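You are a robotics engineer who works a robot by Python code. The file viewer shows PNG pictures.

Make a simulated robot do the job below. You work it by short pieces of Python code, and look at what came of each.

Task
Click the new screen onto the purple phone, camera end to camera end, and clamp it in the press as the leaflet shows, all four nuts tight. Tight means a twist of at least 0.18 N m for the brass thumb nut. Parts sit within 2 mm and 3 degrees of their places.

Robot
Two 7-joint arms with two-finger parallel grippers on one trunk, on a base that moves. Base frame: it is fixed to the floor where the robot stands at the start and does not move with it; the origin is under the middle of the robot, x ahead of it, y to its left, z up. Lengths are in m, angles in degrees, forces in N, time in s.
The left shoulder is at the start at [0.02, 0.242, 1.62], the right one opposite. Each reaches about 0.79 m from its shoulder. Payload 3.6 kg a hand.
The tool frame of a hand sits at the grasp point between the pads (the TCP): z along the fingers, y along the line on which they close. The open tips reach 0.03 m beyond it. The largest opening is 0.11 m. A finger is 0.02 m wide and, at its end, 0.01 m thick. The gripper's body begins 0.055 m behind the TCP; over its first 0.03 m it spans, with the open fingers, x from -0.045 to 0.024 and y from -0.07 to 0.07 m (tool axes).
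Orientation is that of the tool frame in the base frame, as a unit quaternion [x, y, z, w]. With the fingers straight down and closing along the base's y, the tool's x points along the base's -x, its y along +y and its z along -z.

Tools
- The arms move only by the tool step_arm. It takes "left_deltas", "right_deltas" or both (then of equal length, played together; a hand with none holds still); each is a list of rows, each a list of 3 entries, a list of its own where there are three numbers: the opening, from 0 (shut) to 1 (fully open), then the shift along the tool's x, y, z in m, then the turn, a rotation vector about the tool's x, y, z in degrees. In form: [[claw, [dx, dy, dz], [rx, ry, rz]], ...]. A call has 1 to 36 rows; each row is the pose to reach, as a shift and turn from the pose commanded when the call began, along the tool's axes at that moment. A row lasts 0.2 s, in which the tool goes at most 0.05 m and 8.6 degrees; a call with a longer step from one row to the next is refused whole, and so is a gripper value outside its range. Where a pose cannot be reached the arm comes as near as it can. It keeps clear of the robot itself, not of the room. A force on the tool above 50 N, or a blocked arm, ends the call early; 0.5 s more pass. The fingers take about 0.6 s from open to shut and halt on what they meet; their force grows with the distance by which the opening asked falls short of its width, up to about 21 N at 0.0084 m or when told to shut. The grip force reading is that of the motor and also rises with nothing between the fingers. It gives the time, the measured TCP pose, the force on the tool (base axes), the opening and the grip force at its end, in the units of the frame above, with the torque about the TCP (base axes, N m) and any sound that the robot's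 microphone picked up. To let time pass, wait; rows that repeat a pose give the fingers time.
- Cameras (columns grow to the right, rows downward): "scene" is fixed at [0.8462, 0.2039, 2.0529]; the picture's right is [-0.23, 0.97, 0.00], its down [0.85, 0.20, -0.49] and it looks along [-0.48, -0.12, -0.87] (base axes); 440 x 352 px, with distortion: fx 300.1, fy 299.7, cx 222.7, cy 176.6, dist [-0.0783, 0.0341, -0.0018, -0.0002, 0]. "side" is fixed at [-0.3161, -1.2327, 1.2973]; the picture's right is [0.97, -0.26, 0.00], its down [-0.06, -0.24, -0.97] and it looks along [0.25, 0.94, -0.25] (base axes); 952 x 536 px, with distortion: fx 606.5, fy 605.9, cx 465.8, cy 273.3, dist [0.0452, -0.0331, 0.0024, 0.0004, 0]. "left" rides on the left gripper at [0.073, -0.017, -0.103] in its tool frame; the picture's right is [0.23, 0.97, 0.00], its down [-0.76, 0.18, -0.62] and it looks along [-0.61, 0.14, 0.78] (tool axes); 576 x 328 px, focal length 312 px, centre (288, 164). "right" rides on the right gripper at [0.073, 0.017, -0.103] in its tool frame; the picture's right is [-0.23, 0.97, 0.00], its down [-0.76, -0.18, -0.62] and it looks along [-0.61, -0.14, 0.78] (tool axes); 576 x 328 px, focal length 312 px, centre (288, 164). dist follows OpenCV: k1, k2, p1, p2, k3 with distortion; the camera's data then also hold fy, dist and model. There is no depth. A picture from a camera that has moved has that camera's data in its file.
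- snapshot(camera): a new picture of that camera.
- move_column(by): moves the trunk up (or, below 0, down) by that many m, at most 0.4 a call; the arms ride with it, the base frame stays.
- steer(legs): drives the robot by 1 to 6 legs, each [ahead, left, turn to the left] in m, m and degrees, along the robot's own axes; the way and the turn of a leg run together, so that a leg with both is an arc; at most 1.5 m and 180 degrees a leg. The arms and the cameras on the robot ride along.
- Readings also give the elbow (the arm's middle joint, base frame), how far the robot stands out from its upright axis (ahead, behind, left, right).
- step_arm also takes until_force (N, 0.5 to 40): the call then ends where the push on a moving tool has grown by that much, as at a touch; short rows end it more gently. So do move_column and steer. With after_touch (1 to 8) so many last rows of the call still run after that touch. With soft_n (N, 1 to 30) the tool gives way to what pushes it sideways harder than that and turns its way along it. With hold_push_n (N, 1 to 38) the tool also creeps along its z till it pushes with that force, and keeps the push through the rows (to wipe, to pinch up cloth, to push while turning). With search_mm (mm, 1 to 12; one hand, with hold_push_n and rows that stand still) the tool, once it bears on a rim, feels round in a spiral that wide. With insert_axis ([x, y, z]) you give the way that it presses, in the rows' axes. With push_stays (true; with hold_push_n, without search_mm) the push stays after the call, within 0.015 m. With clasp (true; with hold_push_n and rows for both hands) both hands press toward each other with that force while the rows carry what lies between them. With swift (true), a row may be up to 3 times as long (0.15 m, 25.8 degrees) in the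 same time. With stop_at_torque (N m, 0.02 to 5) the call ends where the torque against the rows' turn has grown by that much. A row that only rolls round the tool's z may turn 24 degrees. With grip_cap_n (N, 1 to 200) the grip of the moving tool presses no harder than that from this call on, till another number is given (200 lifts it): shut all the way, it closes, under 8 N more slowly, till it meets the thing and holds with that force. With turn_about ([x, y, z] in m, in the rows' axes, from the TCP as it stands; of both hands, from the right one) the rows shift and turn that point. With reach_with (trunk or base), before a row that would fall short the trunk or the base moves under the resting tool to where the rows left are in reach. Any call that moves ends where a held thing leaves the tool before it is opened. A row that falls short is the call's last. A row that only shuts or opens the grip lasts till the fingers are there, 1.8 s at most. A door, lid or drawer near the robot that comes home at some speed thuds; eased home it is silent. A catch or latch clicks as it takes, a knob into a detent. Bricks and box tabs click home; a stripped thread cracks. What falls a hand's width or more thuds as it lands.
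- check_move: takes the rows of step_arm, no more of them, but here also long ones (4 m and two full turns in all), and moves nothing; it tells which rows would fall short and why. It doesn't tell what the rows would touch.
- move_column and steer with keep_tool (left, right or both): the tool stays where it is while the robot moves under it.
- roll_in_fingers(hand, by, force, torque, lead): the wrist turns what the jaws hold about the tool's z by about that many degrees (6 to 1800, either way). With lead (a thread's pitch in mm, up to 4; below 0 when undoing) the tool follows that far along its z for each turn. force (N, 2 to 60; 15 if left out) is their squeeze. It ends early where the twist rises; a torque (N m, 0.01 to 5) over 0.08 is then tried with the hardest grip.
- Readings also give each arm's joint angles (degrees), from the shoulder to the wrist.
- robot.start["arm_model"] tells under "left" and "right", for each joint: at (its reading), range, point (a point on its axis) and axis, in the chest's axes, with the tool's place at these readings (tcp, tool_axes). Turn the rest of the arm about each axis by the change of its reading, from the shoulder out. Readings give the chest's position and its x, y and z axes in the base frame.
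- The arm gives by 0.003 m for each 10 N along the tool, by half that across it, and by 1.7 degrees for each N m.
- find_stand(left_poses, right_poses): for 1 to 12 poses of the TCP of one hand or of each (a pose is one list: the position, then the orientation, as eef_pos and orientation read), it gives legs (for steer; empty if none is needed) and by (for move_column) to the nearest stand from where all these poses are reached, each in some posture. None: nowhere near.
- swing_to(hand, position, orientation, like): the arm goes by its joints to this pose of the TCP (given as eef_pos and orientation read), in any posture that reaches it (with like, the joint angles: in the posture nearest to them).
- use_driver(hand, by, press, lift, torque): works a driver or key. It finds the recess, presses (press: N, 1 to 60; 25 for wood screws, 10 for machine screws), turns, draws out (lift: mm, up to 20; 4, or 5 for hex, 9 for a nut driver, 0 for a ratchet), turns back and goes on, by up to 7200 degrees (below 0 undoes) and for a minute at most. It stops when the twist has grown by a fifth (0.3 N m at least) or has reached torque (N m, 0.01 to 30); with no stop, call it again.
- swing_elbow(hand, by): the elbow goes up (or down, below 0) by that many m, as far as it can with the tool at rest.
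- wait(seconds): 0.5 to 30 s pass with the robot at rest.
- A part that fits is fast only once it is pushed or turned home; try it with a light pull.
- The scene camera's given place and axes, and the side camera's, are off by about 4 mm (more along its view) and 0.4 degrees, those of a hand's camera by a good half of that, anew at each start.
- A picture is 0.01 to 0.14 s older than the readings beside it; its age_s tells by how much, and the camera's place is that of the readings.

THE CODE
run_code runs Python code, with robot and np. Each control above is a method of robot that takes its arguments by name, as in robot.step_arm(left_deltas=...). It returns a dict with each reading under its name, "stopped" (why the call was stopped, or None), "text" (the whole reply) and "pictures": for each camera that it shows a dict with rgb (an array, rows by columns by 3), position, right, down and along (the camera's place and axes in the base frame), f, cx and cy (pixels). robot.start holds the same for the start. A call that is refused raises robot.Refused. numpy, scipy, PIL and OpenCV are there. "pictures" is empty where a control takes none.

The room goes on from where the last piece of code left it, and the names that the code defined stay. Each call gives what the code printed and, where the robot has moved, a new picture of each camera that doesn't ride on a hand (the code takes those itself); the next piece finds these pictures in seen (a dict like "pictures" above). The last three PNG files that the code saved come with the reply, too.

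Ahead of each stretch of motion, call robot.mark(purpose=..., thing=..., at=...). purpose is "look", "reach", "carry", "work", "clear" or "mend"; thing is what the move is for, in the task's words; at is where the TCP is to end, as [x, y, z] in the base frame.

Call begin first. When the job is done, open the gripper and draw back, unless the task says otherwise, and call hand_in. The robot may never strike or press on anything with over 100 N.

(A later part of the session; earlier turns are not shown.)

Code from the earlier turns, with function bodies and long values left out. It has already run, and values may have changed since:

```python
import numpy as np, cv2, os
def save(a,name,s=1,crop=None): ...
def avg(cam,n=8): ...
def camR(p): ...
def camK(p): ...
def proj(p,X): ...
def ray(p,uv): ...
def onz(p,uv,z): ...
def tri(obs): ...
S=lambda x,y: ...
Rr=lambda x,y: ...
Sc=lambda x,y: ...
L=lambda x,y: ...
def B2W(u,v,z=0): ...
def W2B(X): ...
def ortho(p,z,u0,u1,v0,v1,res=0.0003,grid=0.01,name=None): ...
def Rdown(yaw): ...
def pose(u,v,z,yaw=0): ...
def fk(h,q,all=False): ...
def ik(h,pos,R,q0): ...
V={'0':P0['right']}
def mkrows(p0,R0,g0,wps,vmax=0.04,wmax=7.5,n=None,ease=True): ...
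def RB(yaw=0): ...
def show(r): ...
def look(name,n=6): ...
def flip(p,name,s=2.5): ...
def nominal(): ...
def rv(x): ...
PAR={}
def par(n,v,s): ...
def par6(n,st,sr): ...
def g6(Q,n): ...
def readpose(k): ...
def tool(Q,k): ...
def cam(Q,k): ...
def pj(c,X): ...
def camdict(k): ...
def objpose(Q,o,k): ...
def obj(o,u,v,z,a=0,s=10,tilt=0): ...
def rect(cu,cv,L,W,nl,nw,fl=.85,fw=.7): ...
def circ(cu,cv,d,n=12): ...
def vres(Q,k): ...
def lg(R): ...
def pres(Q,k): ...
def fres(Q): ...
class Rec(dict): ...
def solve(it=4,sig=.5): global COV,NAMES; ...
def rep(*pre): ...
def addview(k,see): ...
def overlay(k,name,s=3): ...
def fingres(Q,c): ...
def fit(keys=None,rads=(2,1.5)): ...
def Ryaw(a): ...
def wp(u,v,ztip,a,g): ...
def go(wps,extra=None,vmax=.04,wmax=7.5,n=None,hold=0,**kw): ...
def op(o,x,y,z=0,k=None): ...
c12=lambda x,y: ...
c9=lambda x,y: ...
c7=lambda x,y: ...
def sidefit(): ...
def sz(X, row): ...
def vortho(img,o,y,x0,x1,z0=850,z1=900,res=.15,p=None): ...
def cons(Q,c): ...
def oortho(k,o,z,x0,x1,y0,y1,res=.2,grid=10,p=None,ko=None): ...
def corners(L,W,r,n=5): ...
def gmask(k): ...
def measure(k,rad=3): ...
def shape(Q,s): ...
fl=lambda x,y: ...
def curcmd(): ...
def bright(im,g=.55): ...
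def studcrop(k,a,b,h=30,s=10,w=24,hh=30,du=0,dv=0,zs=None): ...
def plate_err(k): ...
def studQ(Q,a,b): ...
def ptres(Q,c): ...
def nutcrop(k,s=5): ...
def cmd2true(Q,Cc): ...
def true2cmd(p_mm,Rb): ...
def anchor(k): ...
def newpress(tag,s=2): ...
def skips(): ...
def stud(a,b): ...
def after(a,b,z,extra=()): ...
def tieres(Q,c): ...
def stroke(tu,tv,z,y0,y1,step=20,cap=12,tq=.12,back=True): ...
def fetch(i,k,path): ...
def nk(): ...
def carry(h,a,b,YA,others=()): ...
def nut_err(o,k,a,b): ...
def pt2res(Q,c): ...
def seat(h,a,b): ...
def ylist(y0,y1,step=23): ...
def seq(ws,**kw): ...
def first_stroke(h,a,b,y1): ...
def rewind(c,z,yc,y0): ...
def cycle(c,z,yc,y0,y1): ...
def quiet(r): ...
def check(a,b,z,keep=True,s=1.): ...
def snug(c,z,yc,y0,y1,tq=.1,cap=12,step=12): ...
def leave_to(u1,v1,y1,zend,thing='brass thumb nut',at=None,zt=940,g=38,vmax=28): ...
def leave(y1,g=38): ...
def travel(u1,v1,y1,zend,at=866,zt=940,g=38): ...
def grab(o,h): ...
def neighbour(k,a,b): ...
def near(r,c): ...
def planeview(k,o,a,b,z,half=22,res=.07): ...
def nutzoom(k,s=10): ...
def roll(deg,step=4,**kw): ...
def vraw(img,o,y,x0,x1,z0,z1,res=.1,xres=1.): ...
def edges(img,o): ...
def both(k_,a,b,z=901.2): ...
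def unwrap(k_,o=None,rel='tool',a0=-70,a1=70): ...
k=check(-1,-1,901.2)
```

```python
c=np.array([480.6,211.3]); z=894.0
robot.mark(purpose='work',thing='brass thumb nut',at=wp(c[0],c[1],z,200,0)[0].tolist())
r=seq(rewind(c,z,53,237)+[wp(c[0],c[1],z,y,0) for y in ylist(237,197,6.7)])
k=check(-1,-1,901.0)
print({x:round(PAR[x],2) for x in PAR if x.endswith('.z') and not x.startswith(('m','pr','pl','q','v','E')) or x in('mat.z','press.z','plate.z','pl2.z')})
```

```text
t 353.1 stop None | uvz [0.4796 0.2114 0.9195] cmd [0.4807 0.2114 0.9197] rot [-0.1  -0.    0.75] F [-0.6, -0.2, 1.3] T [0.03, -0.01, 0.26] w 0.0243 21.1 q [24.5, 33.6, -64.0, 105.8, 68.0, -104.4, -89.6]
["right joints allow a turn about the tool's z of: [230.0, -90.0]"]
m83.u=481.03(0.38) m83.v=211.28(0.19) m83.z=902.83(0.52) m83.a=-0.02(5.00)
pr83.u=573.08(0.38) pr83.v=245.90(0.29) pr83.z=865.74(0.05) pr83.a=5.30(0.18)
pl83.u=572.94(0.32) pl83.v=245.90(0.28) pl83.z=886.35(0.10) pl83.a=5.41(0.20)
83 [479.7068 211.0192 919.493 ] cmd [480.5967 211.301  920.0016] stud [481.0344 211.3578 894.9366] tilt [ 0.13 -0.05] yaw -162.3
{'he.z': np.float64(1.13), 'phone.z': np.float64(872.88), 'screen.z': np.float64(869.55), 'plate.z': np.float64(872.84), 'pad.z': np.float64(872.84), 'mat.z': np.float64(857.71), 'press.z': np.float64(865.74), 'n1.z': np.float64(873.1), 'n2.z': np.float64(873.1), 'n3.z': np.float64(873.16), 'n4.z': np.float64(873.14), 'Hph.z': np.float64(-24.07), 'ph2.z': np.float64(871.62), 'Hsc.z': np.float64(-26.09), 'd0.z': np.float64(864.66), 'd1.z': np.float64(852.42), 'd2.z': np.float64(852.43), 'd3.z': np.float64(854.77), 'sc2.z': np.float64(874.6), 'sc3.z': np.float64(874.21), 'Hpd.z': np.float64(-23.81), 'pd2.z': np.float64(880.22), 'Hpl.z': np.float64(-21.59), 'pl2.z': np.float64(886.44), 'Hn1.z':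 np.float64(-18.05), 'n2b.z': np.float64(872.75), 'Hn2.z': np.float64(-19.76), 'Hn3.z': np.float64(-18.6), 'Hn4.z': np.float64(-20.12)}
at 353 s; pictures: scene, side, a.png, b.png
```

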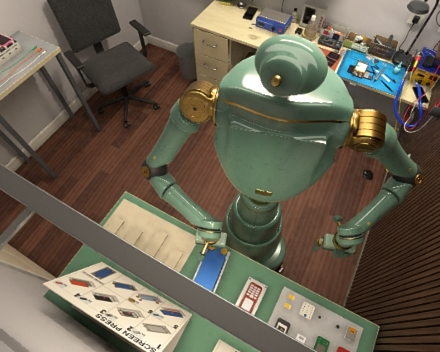

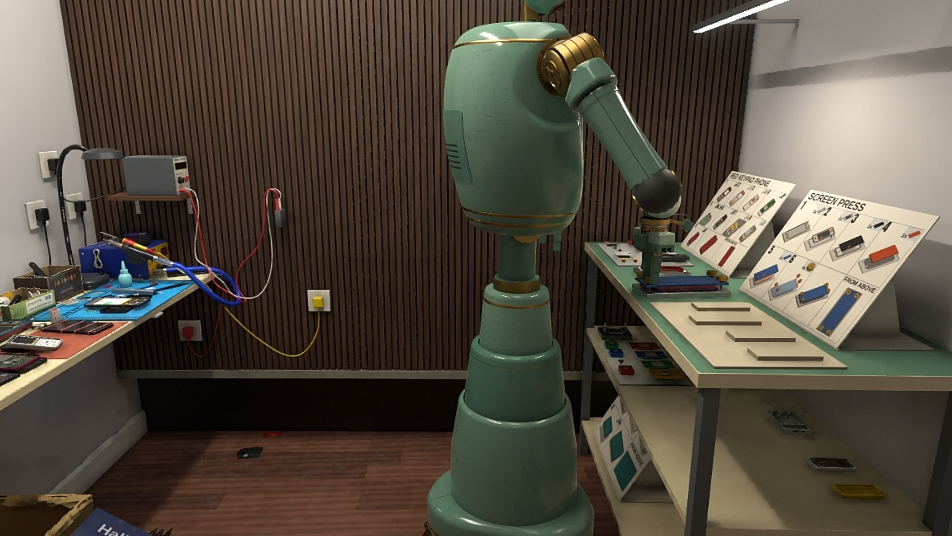

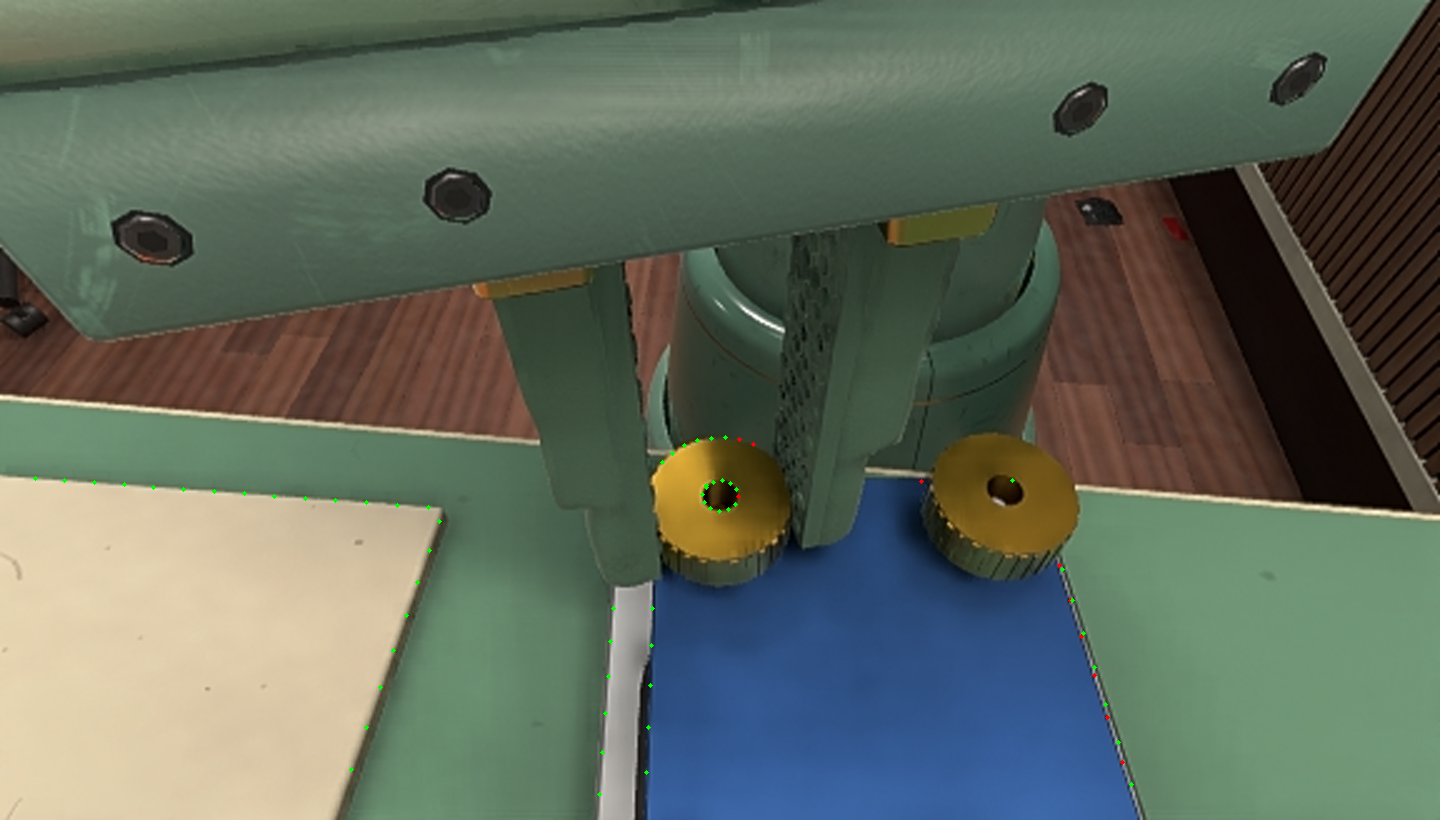

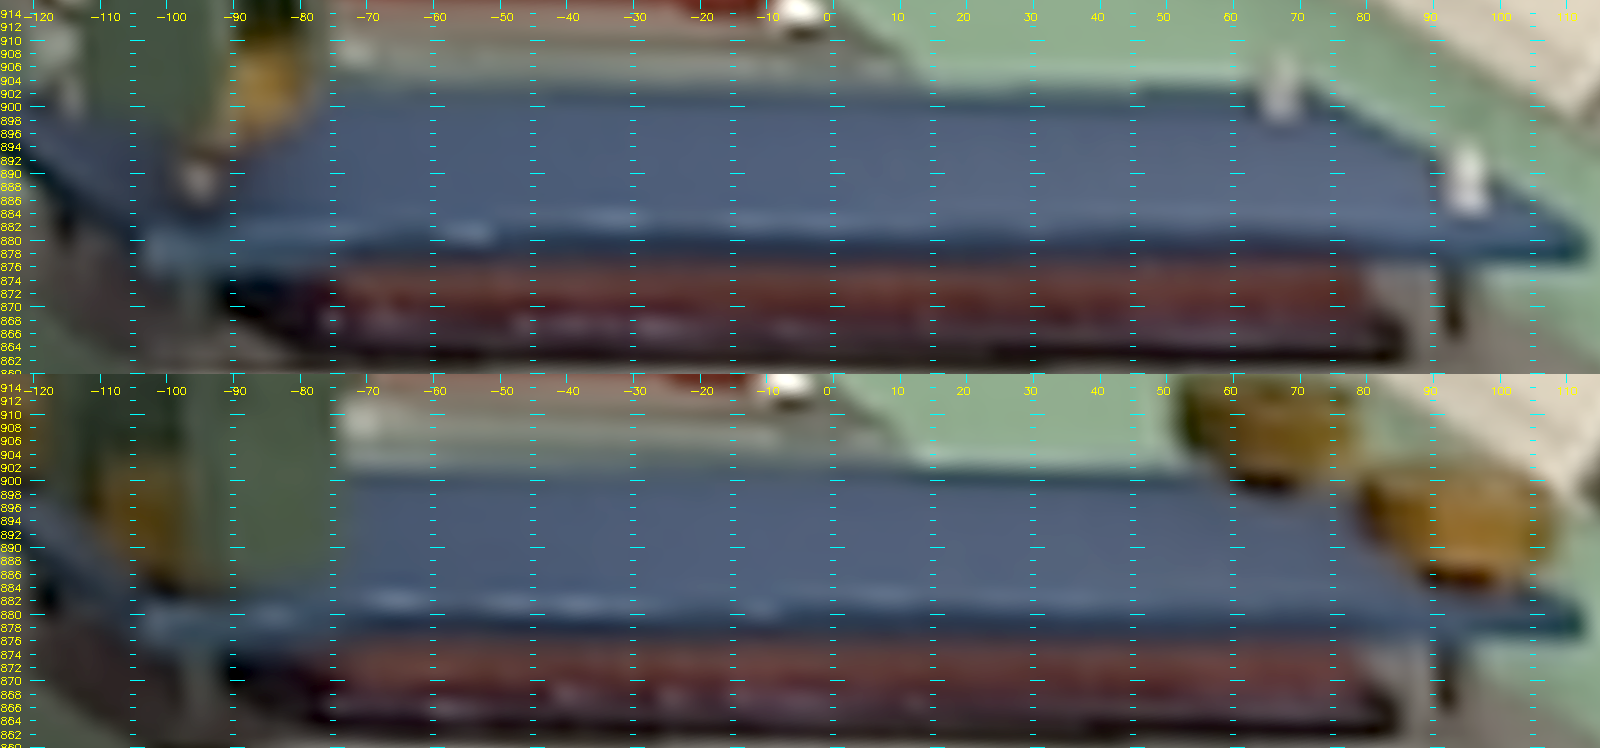

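```python
r=leave(235)
if r['stopped'] is None:
    r=travel(475.6,263.0,235.5,894.3,at=894.0,zt=925)
k=check(-1,1,901.2)
```

```text
t 354.5 stop None | uvz [0.4805 0.2116 0.9424] cmd [0.4807 0.2114 0.9437] rot [-0.18 -0.26 -0.29] F [-0.4, -0.3, -0.2] T [-0.03, 0.0, 0.0] w 0.0384 0.1 q [26.5, 35.1, -64.4, 110.2, 71.9, -108.4, -97.8]
["right joints allow a turn about the tool's z of: [270.0, -80.0]"]
t 356.3 stop None | uvz [0.4773 0.2635 0.9187] cmd [0.4757 0.2631 0.92  ] rot [-0.03  0.11 -0.08] F [0.6, -0.2, 0.2] T [0.0, -0.01, -0.01] w 0.0384 0.1 q [30.6, 26.4, -70.7, 100.5, 69.3, -104.8, -122.1]
["right joints allow a turn about the tool's z of: [220.0, -50.0]"]
m84.u=475.76(0.44) m84.v=263.08(0.31) m84.z=901.08(0.33) m84.a=0.01(5.00)
pr84.u=572.63(0.45) pr84.v=246.13(0.30) pr84.z=865.74(0.05) pr84.a=5.36(0.17)
pl84.u=572.43(0.45) pl84.v=246.43(0.23) pl84.z=886.42(0.10) pl84.a=5.37(0.16)
84 [476.3946 263.3504 919.3081] cmd [475.6015 263.     920.2969] stud [475.7751 263.0638 894.9423] tilt [-0.1   0.06] yaw -124.5
at 356 s; pictures: scene, side, a.png, b.png
```

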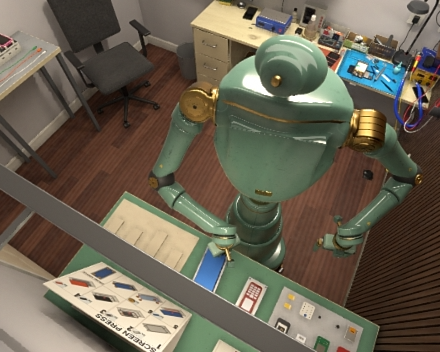

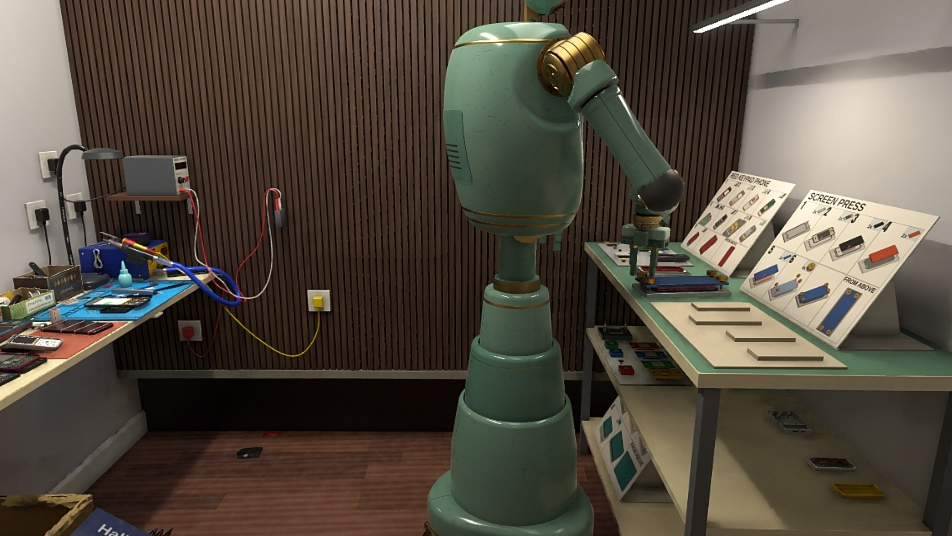

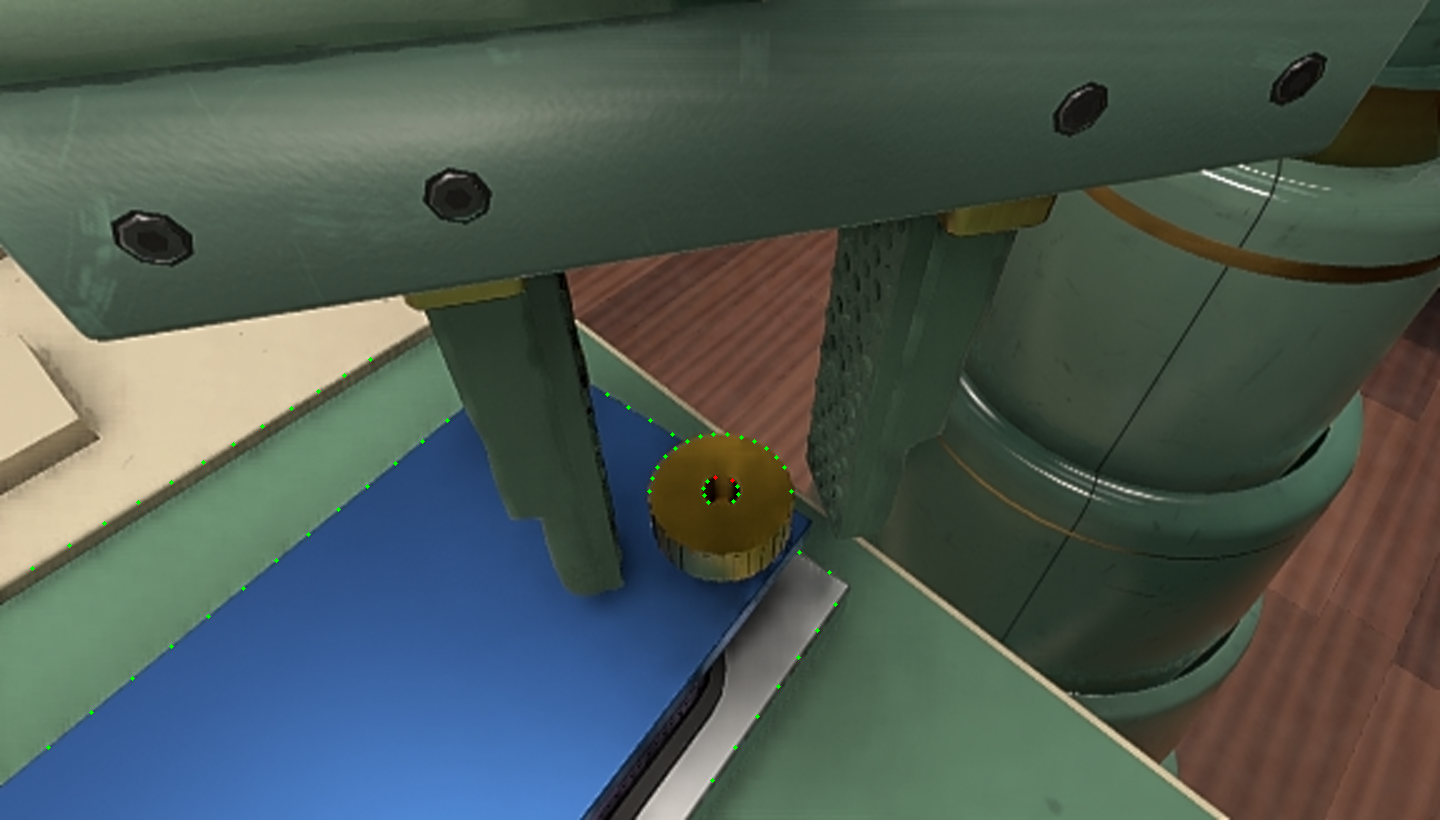

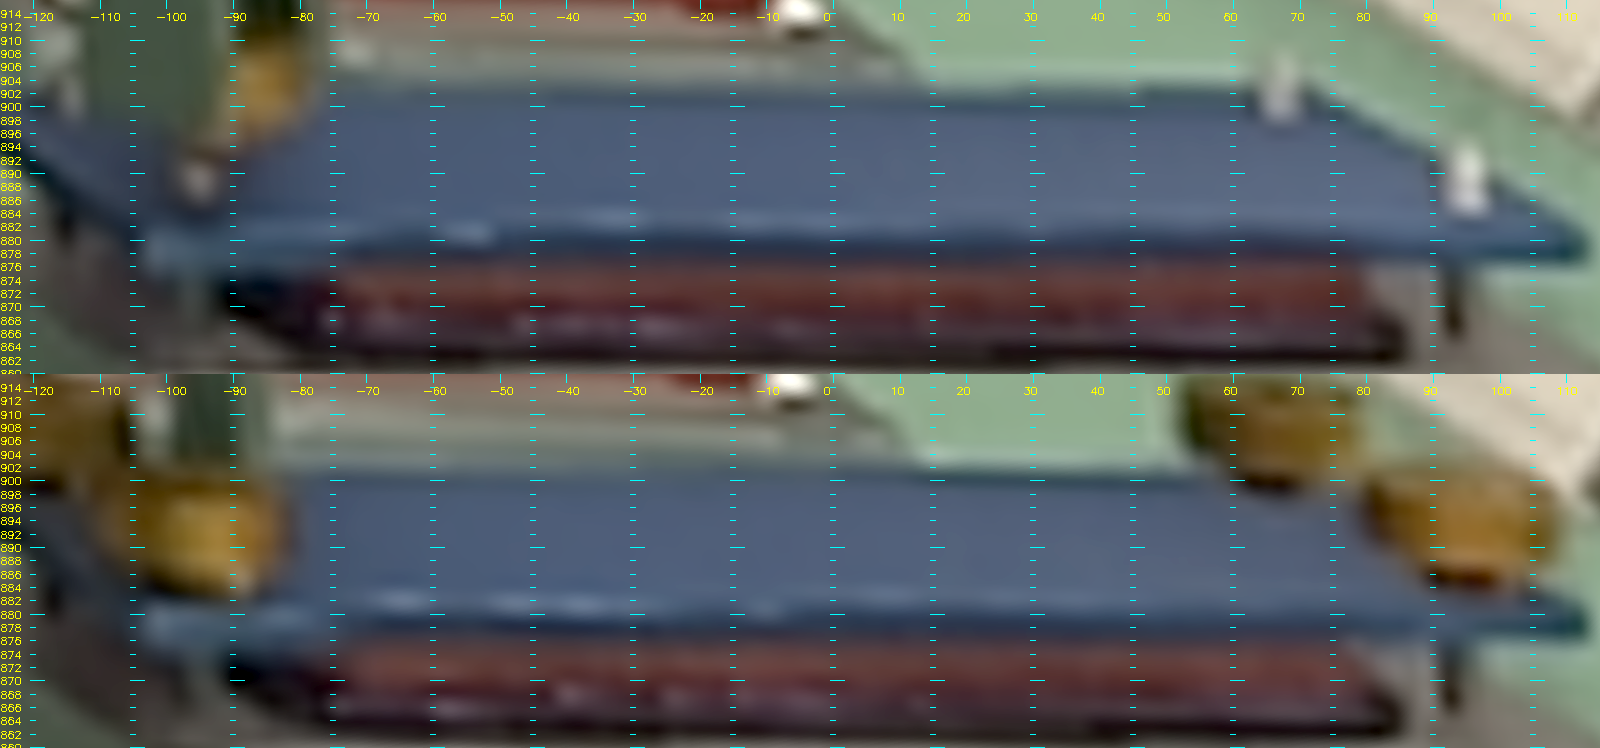

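```python
c=np.array([475.4,262.9]); z=894.3
robot.mark(purpose='work',thing='brass thumb nut',at=wp(c[0],c[1],z,225,0)[0].tolist())
r=seq([wp(c[0],c[1],z,235.5,0)]+[wp(c[0],c[1],z,y,0) for y in ylist(235.5,226.5,3)])
k=check(-1,1,901.2)
save(np.vstack([unwrap(k_) for k_ in ('68','84',k)]),'b.png')
```

```text
t 357.7 stop None | uvz [0.4768 0.2627 0.9203] cmd [0.4755 0.263  0.92  ] rot [ 0.17  0.28 -0.03] F [-2.1, -0.6, 0.2] T [0.01, 0.03, -0.01] w 0.0234 20.9 q [28.9, 25.8, -68.4, 100.5, 68.8, -106.2, -113.9]
["right joints allow a turn about the tool's z of: [210.0, -60.0]"]
m85.u=475.47(0.32) m85.v=262.63(0.30) m85.z=901.45(0.43) m85.a=-0.00(5.00)
pr85.u=572.37(0.32) pr85.v=245.76(0.31) pr85.z=865.75(0.05) pr85.a=5.41(0.17)
pl85.u=572.14(0.40) pl85.v=246.07(0.24) pl85.z=886.43(0.10) pl85.a=5.42(0.18)
85 [475.9657 262.8626 919.9757] cmd [475.3981 262.901  920.301 ] stud [475.4999 262.5995 894.948 ] tilt [-0.26  0.23] yaw -133.5
at 358 s; pictures: scene, side, a.png, b.png
```

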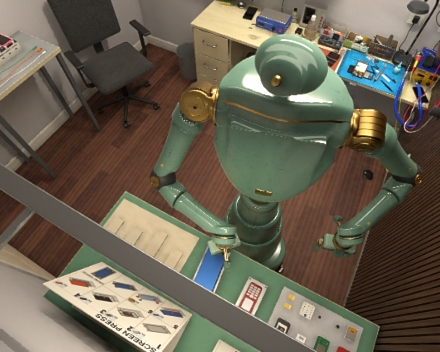

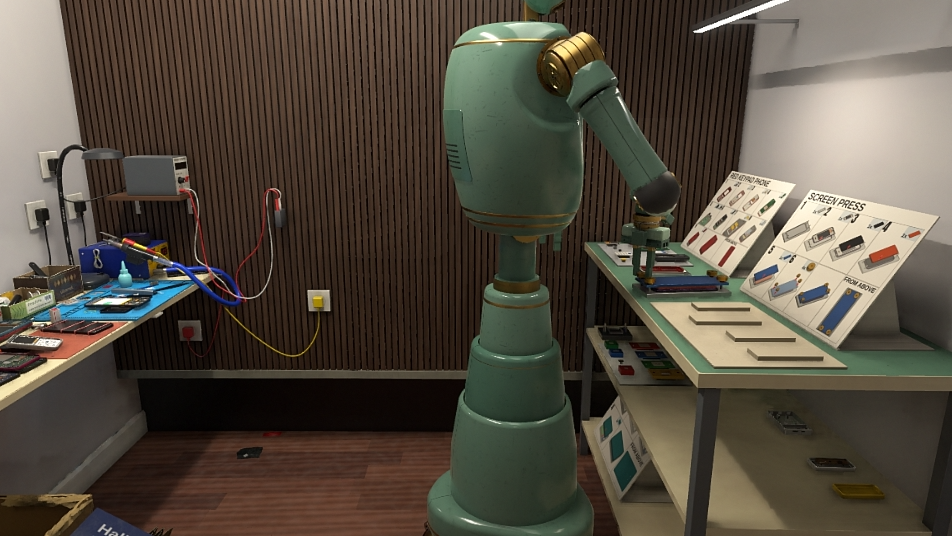

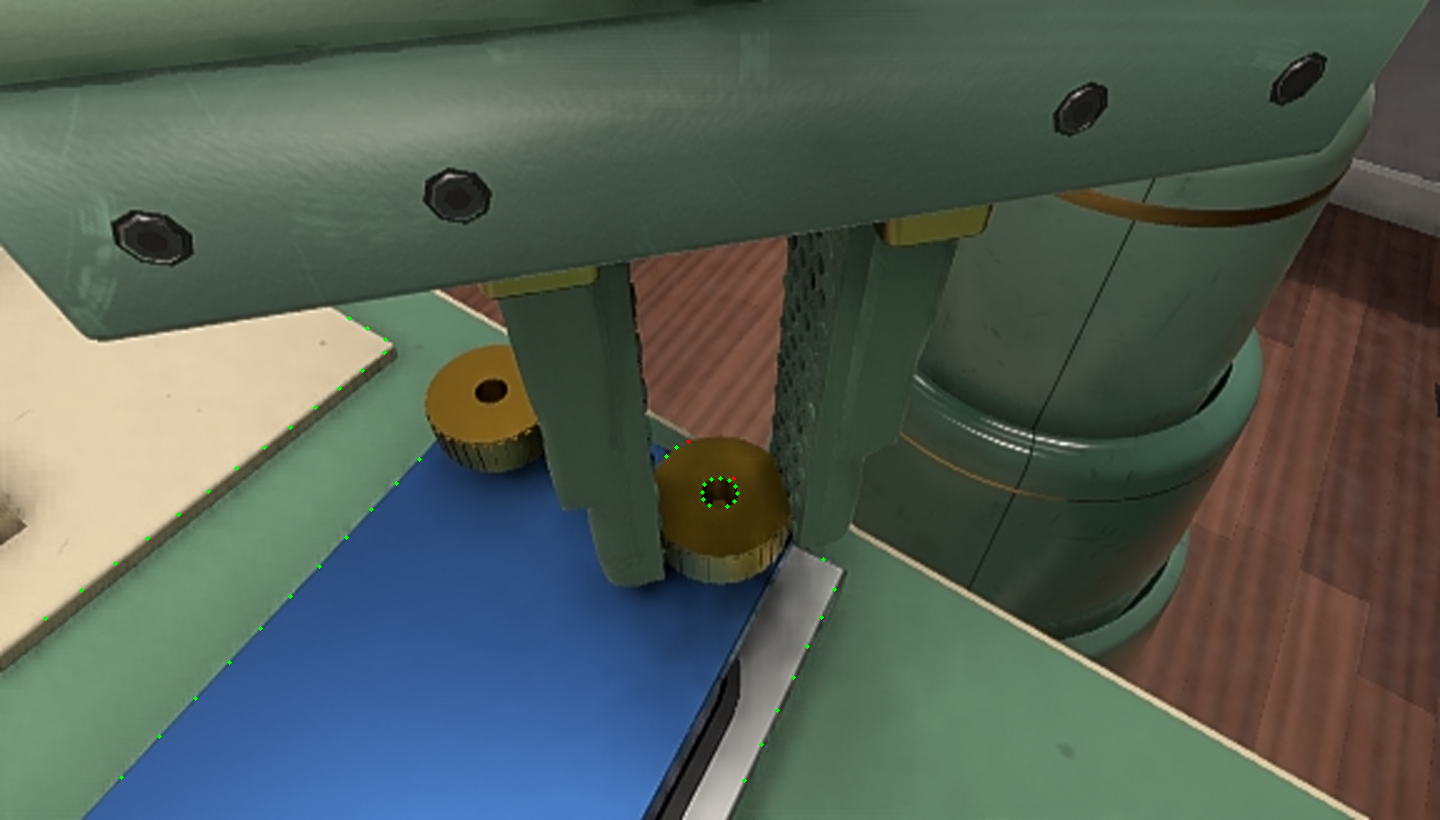

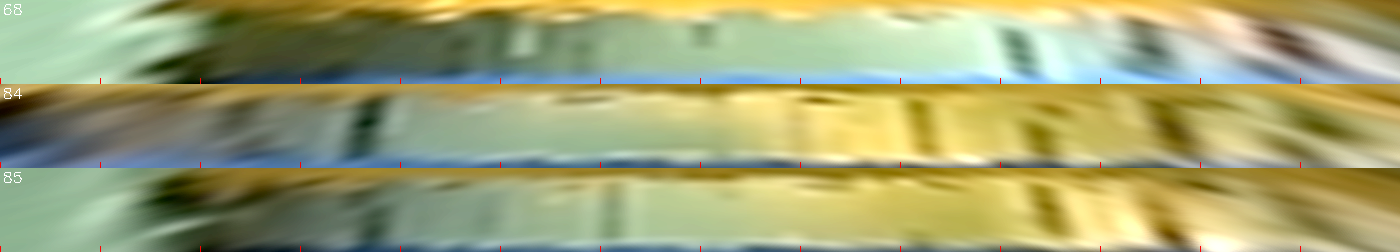

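```python
HIST=[]
def tighten(name,target=.27,room=150,first=24):
    tot=0; d=first
    while tot+d<=room:
        r=roll(d,6); tot+=d; T=r['right_torque'][2]; HIST.append((name,r['t'],tot,T,r['right_grip_width']))
        if r['stopped'] or 'heard' in r['text'] or T>=target or r['right_grip_width']>.0240: break
        d=float(np.clip((target+.03-T)/.006,8,30))
    print([h for h in HIST if h[0]==name]); return r
r=tighten('NL2')
k=check(-1,1,901.0)
save(np.vstack([unwrap(k_) for k_ in ('84','85',k)]),'c.png')
```

```text
t 358.8 stop None | uvz [0.4768 0.2625 0.9202] cmd [0.4755 0.263  0.92  ] rot [ 0.24  0.02 -0.28] F [0.2, -0.5, 2.7] T [-0.03, 0.03, 0.05] w 0.0234 20.9 q [26.3, 24.9, -65.0, 100.6, 67.7, -108.1, -91.0]
["right joints allow a turn about the tool's z of: [190.0, -90.0]"]
t 360.1 stop None | uvz [0.4765 0.2623 0.9201] cmd [0.4755 0.263  0.92  ] rot [ 0.24 -0.04  0.02] F [2.5, -1.7, -0.2] T [0.05, 0.04, 0.04] w 0.0234 20.7 q [22.0, 22.9, -59.5, 100.9, 65.7, -111.7, -63.2]
["right joints allow a turn about the tool's z of: [160.0, -120.0]"]
t 361.4 stop None | uvz [0.4744 0.2628 0.9191] cmd [0.4755 0.263  0.92  ] rot [ 0.12 -0.05  0.52] F [-0.6, -1.2, 0.5] T [0.0, 0.0, 0.33] w 0.024 20.9 q [18.4, 20.6, -54.5, 100.8, 63.7, -114.7, -35.9]
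["right joints allow a turn about the tool's z of: [130.0, -150.0]"]
[('NL2', 358.8, 24, 0.05, 0.0234), ('NL2', 360.1, 54.0, 0.04, 0.0234), ('NL2', 361.4, 84.0, 0.33, 0.024)]
m86.u=474.83(0.46) m86.v=262.39(0.49) m86.z=900.80(0.41) m86.a=0.00(5.00)
pr86.u=571.75(0.46) pr86.v=245.77(0.47) pr86.z=865.77(0.05) pr86.a=5.54(0.16)
pl86.u=571.54(0.46) pl86.v=245.39(0.47) pl86.z=886.40(0.10) pl86.a=5.64(0.17)
86 [474.2204 262.8257 919.1106] cmd [475.399  262.9021 920.3014] stud [474.8328 262.3899 894.9695] tilt [0.06 0.11] yaw 143.0
at 361 s; pictures: scene, side, a.png, b.png, c.png
```

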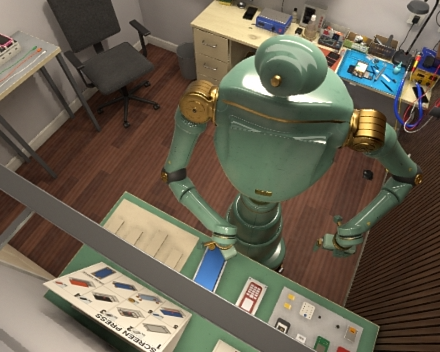

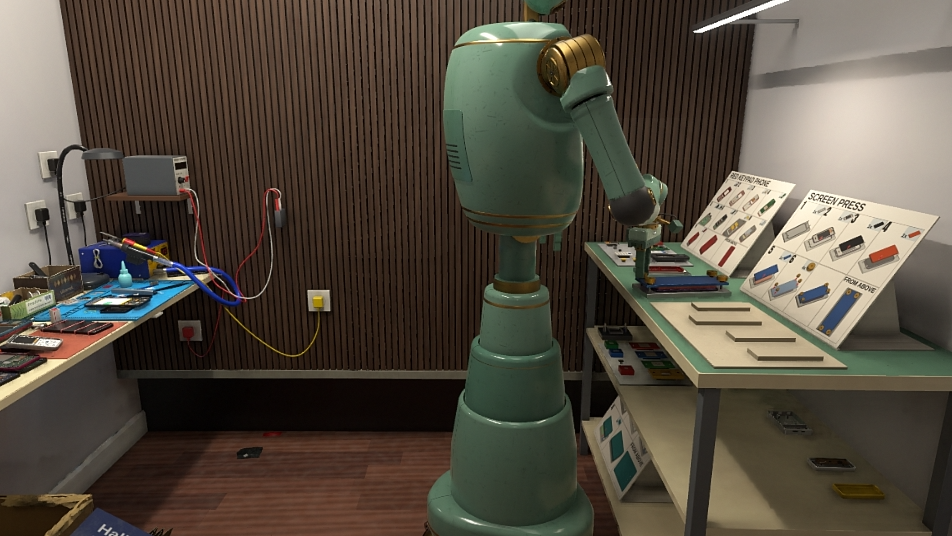

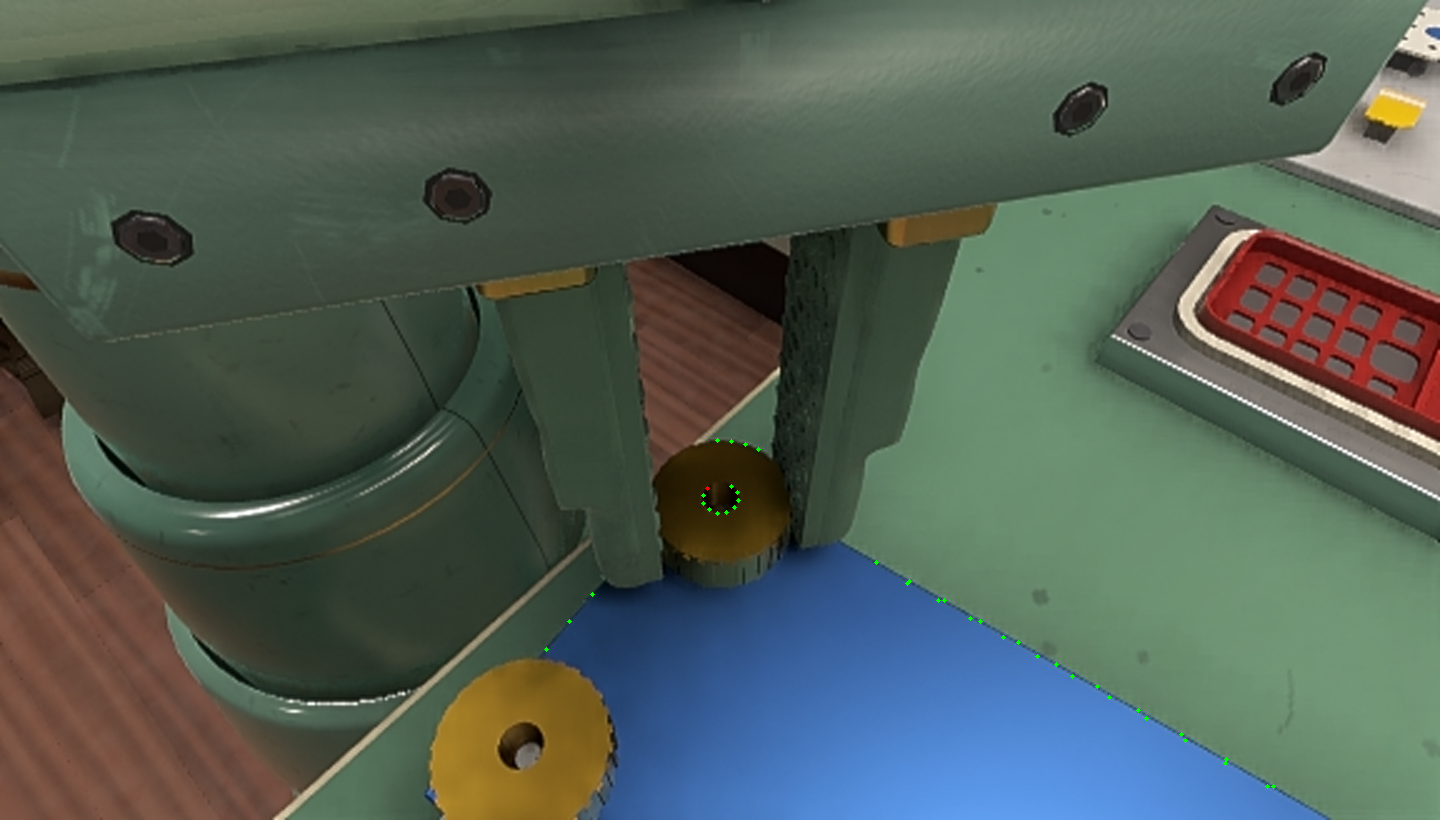

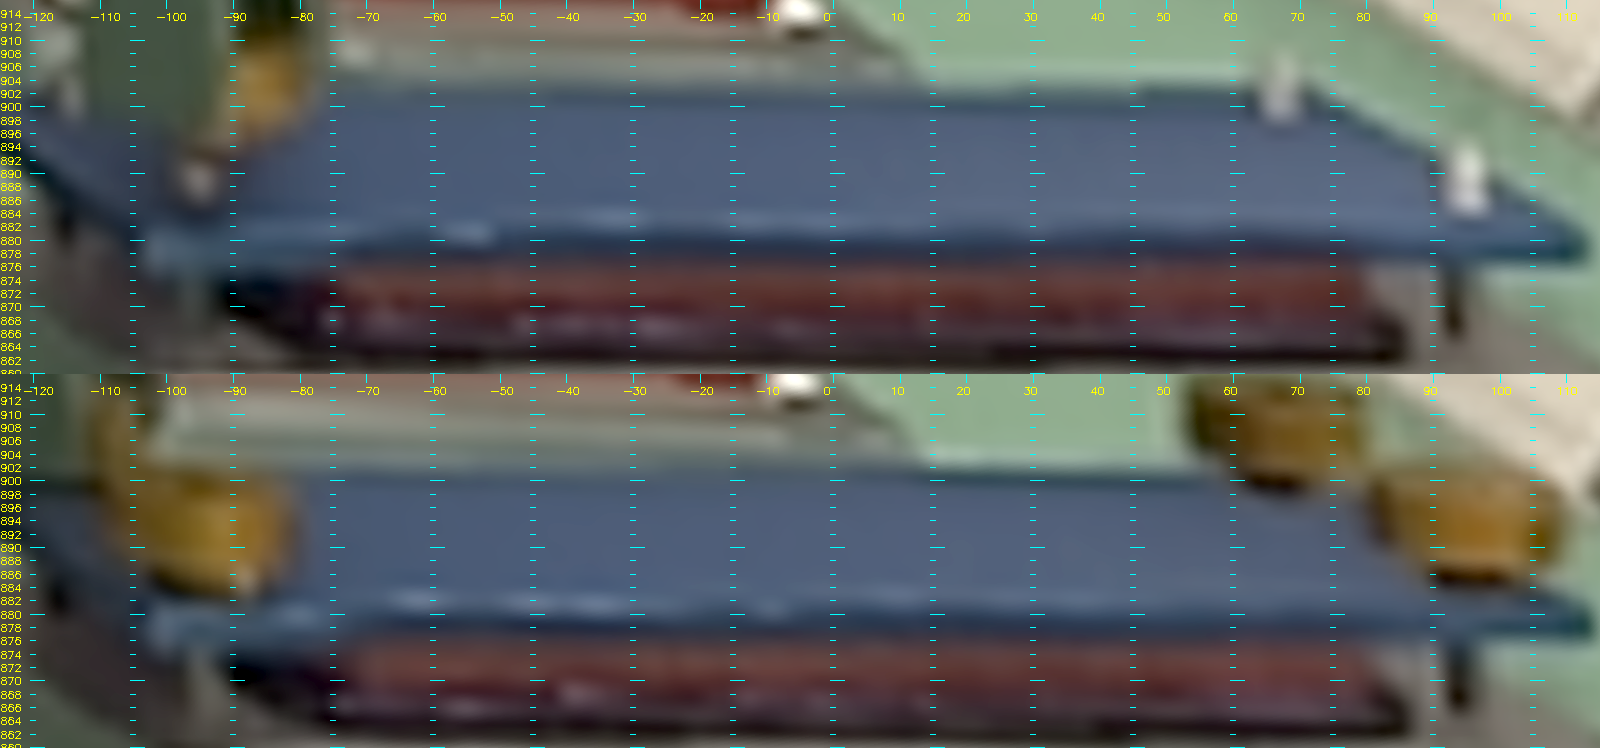

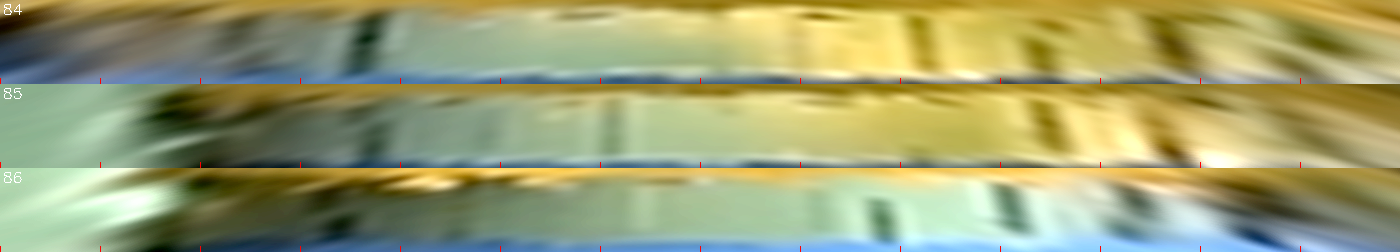

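```python
y0=151.5
r=seq([wp(c[0],c[1],z,142.5,32),wp(c[0],c[1],z,147,32),wp(c[0],c[1],z,y0,32),wp(c[0],c[1],z,y0,32),wp(c[0],c[1],z,y0,0)]+[wp(c[0],c[1],z,y,0) for y in ylist(y0,y0-10,3.4)])
k=check(-1,1,901.0)
save(np.vstack([unwrap(k_) for k_ in ('84','85','86',k)]),'c.png')
```

```text
t 364.1 stop None | uvz [0.4743 0.263  0.9193] cmd [0.4755 0.263  0.92  ] rot [-0.04  0.15  0.75] F [-0.7, -0.2, 1.3] T [0.05, -0.03, 0.22] w 0.0241 21.5 q [17.8, 20.0, -53.6, 100.7, 63.5, -115.5, -35.4]
["right joints allow a turn about the tool's z of: [130.0, -150.0]"]
m87.u=474.85(0.46) m87.v=262.10(0.49) m87.z=900.69(0.41) m87.a=0.01(5.00)
pr87.u=571.80(0.46) pr87.v=245.62(0.47) pr87.z=865.76(0.05) pr87.a=5.63(0.15)
pl87.u=571.59(0.46) pl87.v=245.21(0.46) pl87.z=886.40(0.10) pl87.a=5.71(0.16)
87 [474.1478 262.7647 919.1161] cmd [475.3991 262.8998 920.2982] stud [474.8559 262.0951 894.9619] tilt [-0.04 -0.07] yaw 142.2
at 364 s; pictures: scene, side, a.png, b.png, c.png
```

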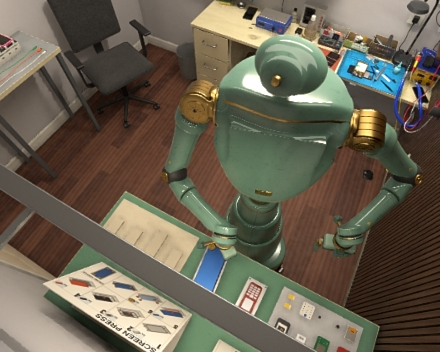

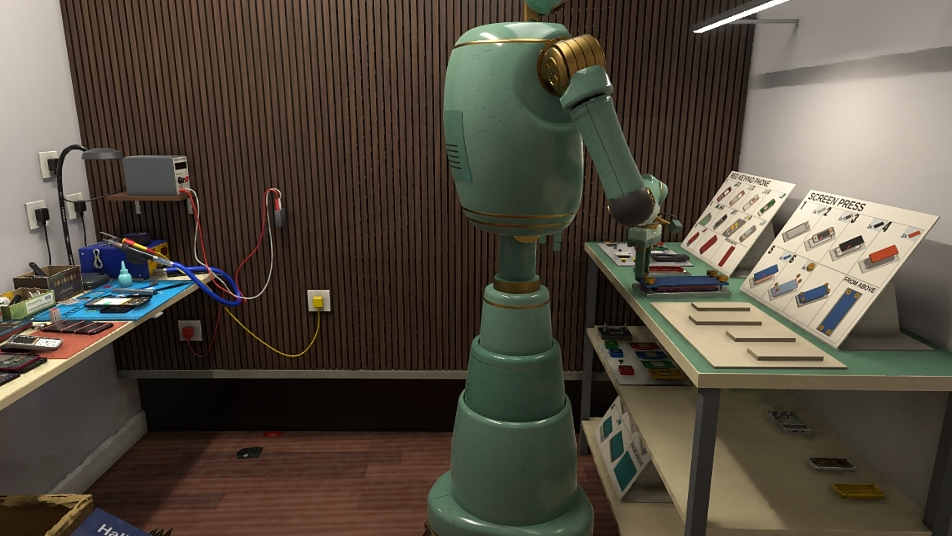

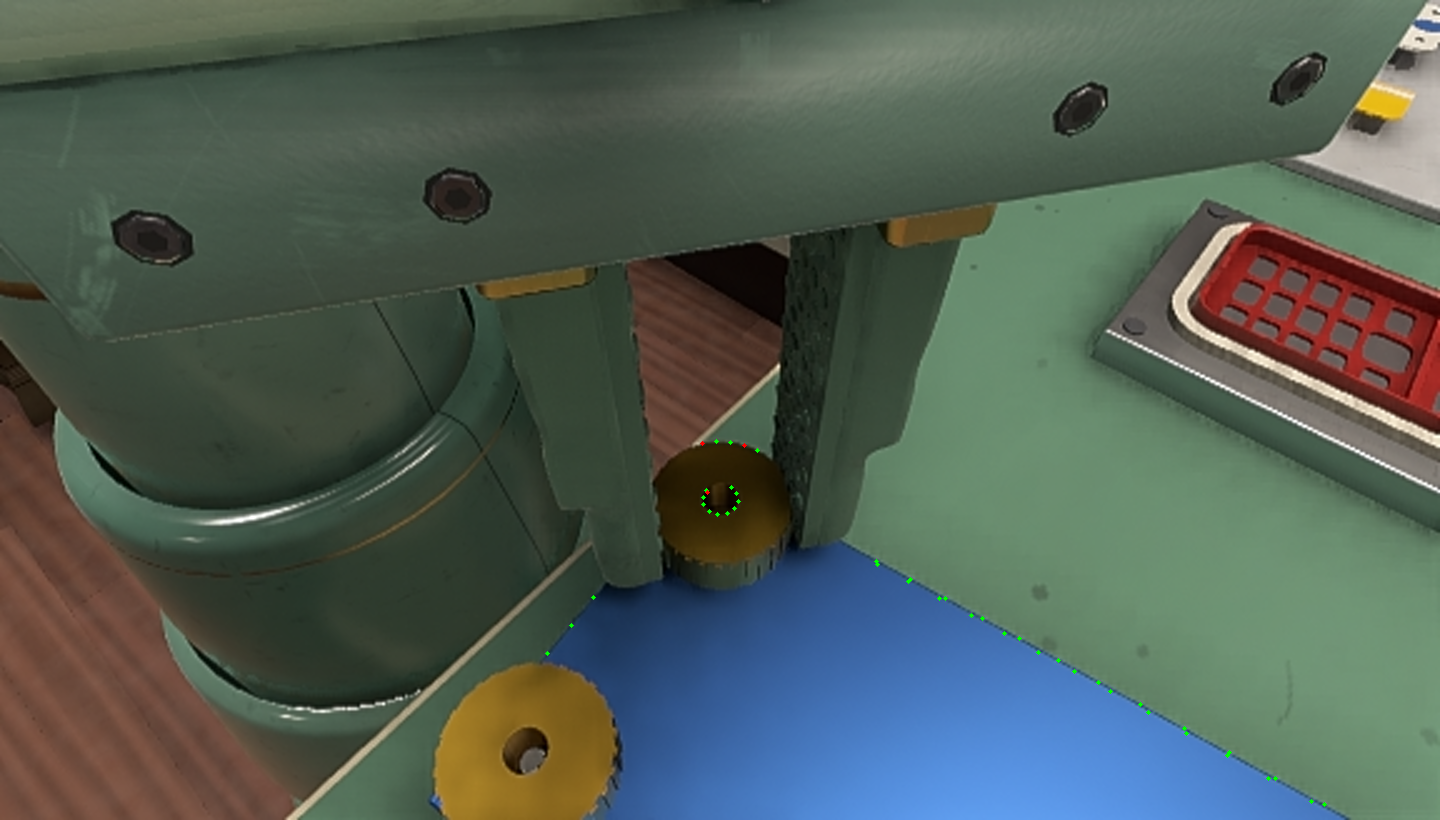

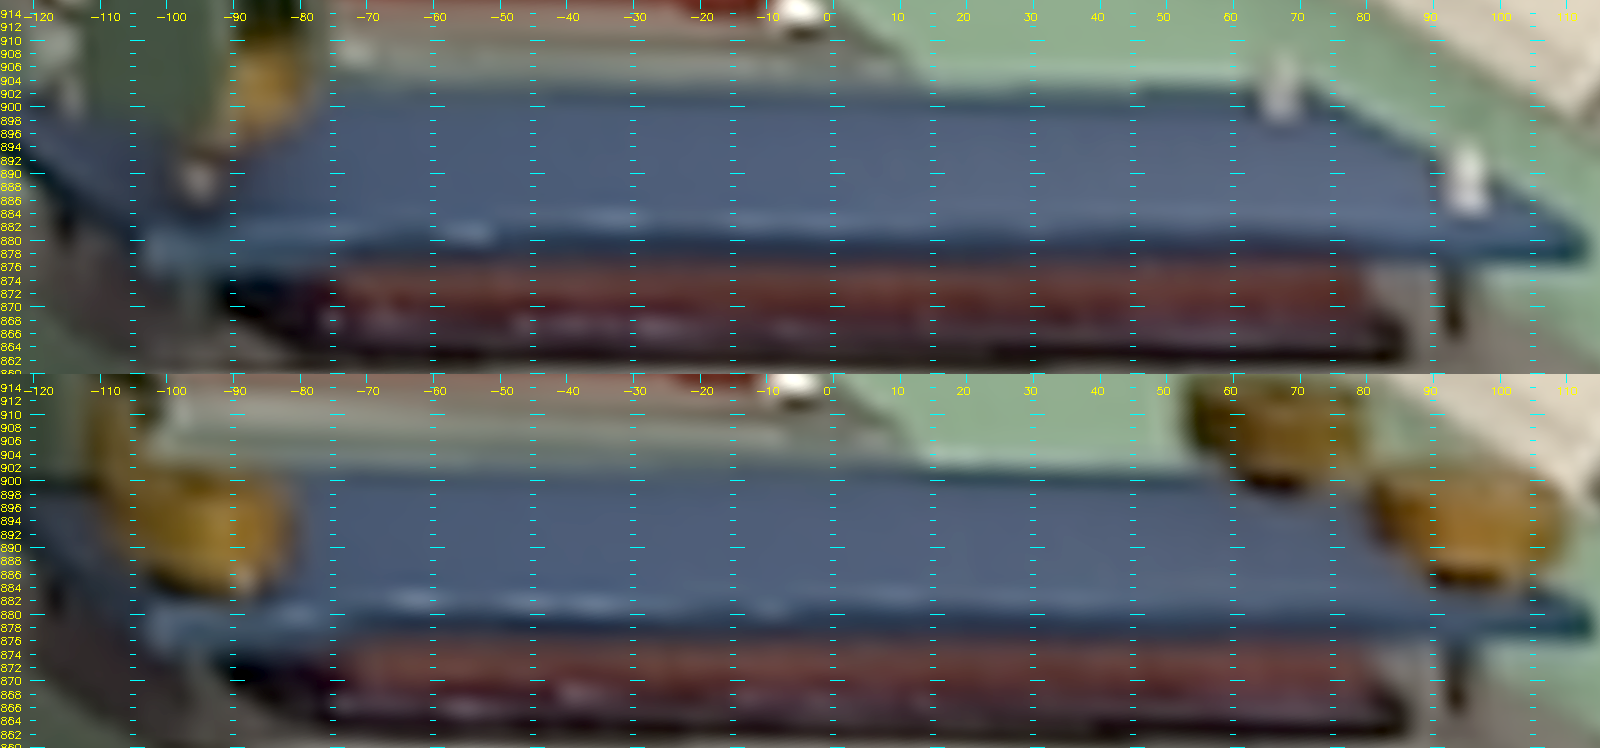

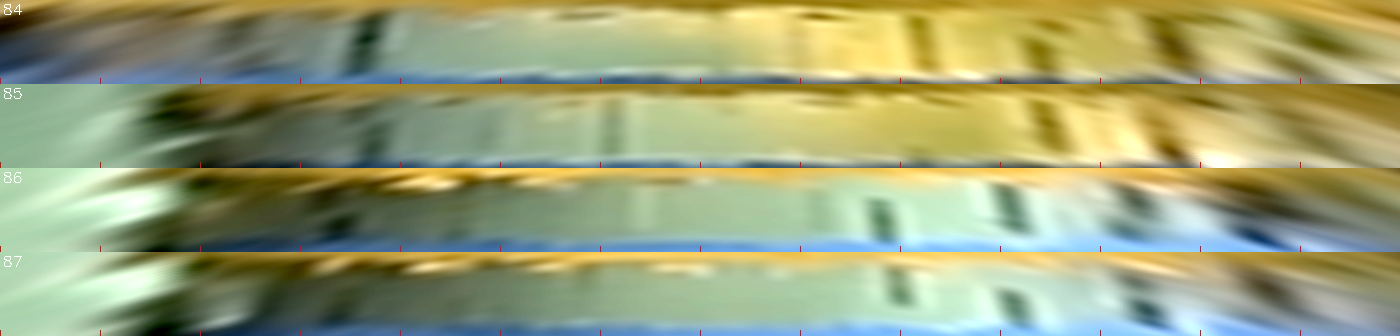

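```python
ks=[k_ for k_ in V if ('m'+k_+'.z') in PAR]
for k_ in ks:
    p,R=tool(PAR,k_); print(k_,V[k_]['r']['t'],p.round(1),round(np.degrees(np.arctan2(-R[1,0],-R[0,0])),1),V[k_]['r']['right_grip_width'],'nut z',round(PAR['m'+k_+'.z'],2))
save(np.vstack([unwrap(k_) for k_ in ks if 200<V[k_]['r']['t']<240 or k_ in('69','70','82','83')]),'c.png')
```

```text
38 87.2 [480.3 214.2 922.3] 139.9 0.0386 nut z 904.19
40 113.8 [479.4 211.8 920.6] -40.6 0.0376 nut z 901.66
41 122.2 [480.5 211.8 920.1] -40.2 0.0376 nut z 901.52
42 128.2 [480.5 212.  920.4] -30.2 0.0236 nut z 901.39
43 129.1 [480.5 211.8 920.4] -30.2 0.0236 nut z 901.34
49 172.0 [664.9 281.  920. ] -60.3 0.0248 nut z 901.55
50 182.0 [665.7 280.2 919.8] -59.9 0.0237 nut z 901.09
55 226.0 [670.2 227.8 919.3] -60.6 0.0249 nut z 901.82
56 235.7 [668.9 229.3 919.5] -60.0 0.0246 nut z 900.99
61 266.1 [475.7 263.4 921.1] 69.7 0.0243 nut z 903.55
62 294.2 [475.  261.9 920.2] 69.8 0.0234 nut z 901.06
63 299.6 [476.  263.2 920.4] -140.5 0.0235 nut z 900.93
64 306.0 [475.9 263.4 920.8] 70.0 0.0378 nut z 901.31
65 310.4 [475.6 262.6 919.9] -176.7 0.0251 nut z 901.37
66 311.5 [474.8 262.9 919.4] 166.0 0.0243 nut z 901.36
67 312.5 [474.5 263.  919.4] 153.2 0.0237 nut z 901.49
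68 313.4 [474.4 262.4 919.3] 142.1 0.0237 nut z 900.25
69 317.4 [670.4 229.  921.7] 155.6 0.0384 nut z 901.47
70 319.3 [669.1 228.  920.2] 124.3 0.0236 nut z 901.52
71 322.8 [665.5 281.4 921.1] 120.5 0.0388 nut z 901.8
72 325.3 [664.4 280.8 920.1] 90.2 0.023 nut z 901.17
73 326.6 [664.6 280.8 920. ] 66.9 0.023 nut z 901.39
74 327.7 [664.6 281.1 919.5] 51.2 0.023 nut z 901.28
75 329.1 [665.  280.6 919.9] 26.9 0.023 nut z 901.42
76 330.2 [664.7 280.4 919.8] 5.1 0.023 nut z 901.14
77 331.7 [664.9 280.4 919.8] -39.1 0.023 nut z 900.88
78 333.3 [665.  280.8 919.9] -74.5 0.0235 nut z 900.89
79 341.6 [480.3 210.7 921.7] -165.0 0.0385 nut z 902.26
80 344.2 [480.3 211.1 921.6] 155.0 0.0231 nut z 901.65
81 347.4 [480.6 211.3 920.4] 59.3 0.0237 nut z 901.01
82 348.4 [481.3 211.4 920.4] 53.2 0.0237 nut z 901.08
83 353.1 [479.7 211.  919.5] -162.3 0.0243 nut z 902.83
84 356.3 [476.4 263.3 919.3] -124.5 0.0384 nut z 901.09
85 357.7 [476.  262.9 920. ] -133.5 0.0234 nut z 901.44
86 361.4 [474.2 262.8 919.1] 143.0 0.024 nut z 900.8
87 364.1 [474.1 262.8 919.1] 142.2 0.0241 nut z 900.69
at 364 s; pictures: c.png
```

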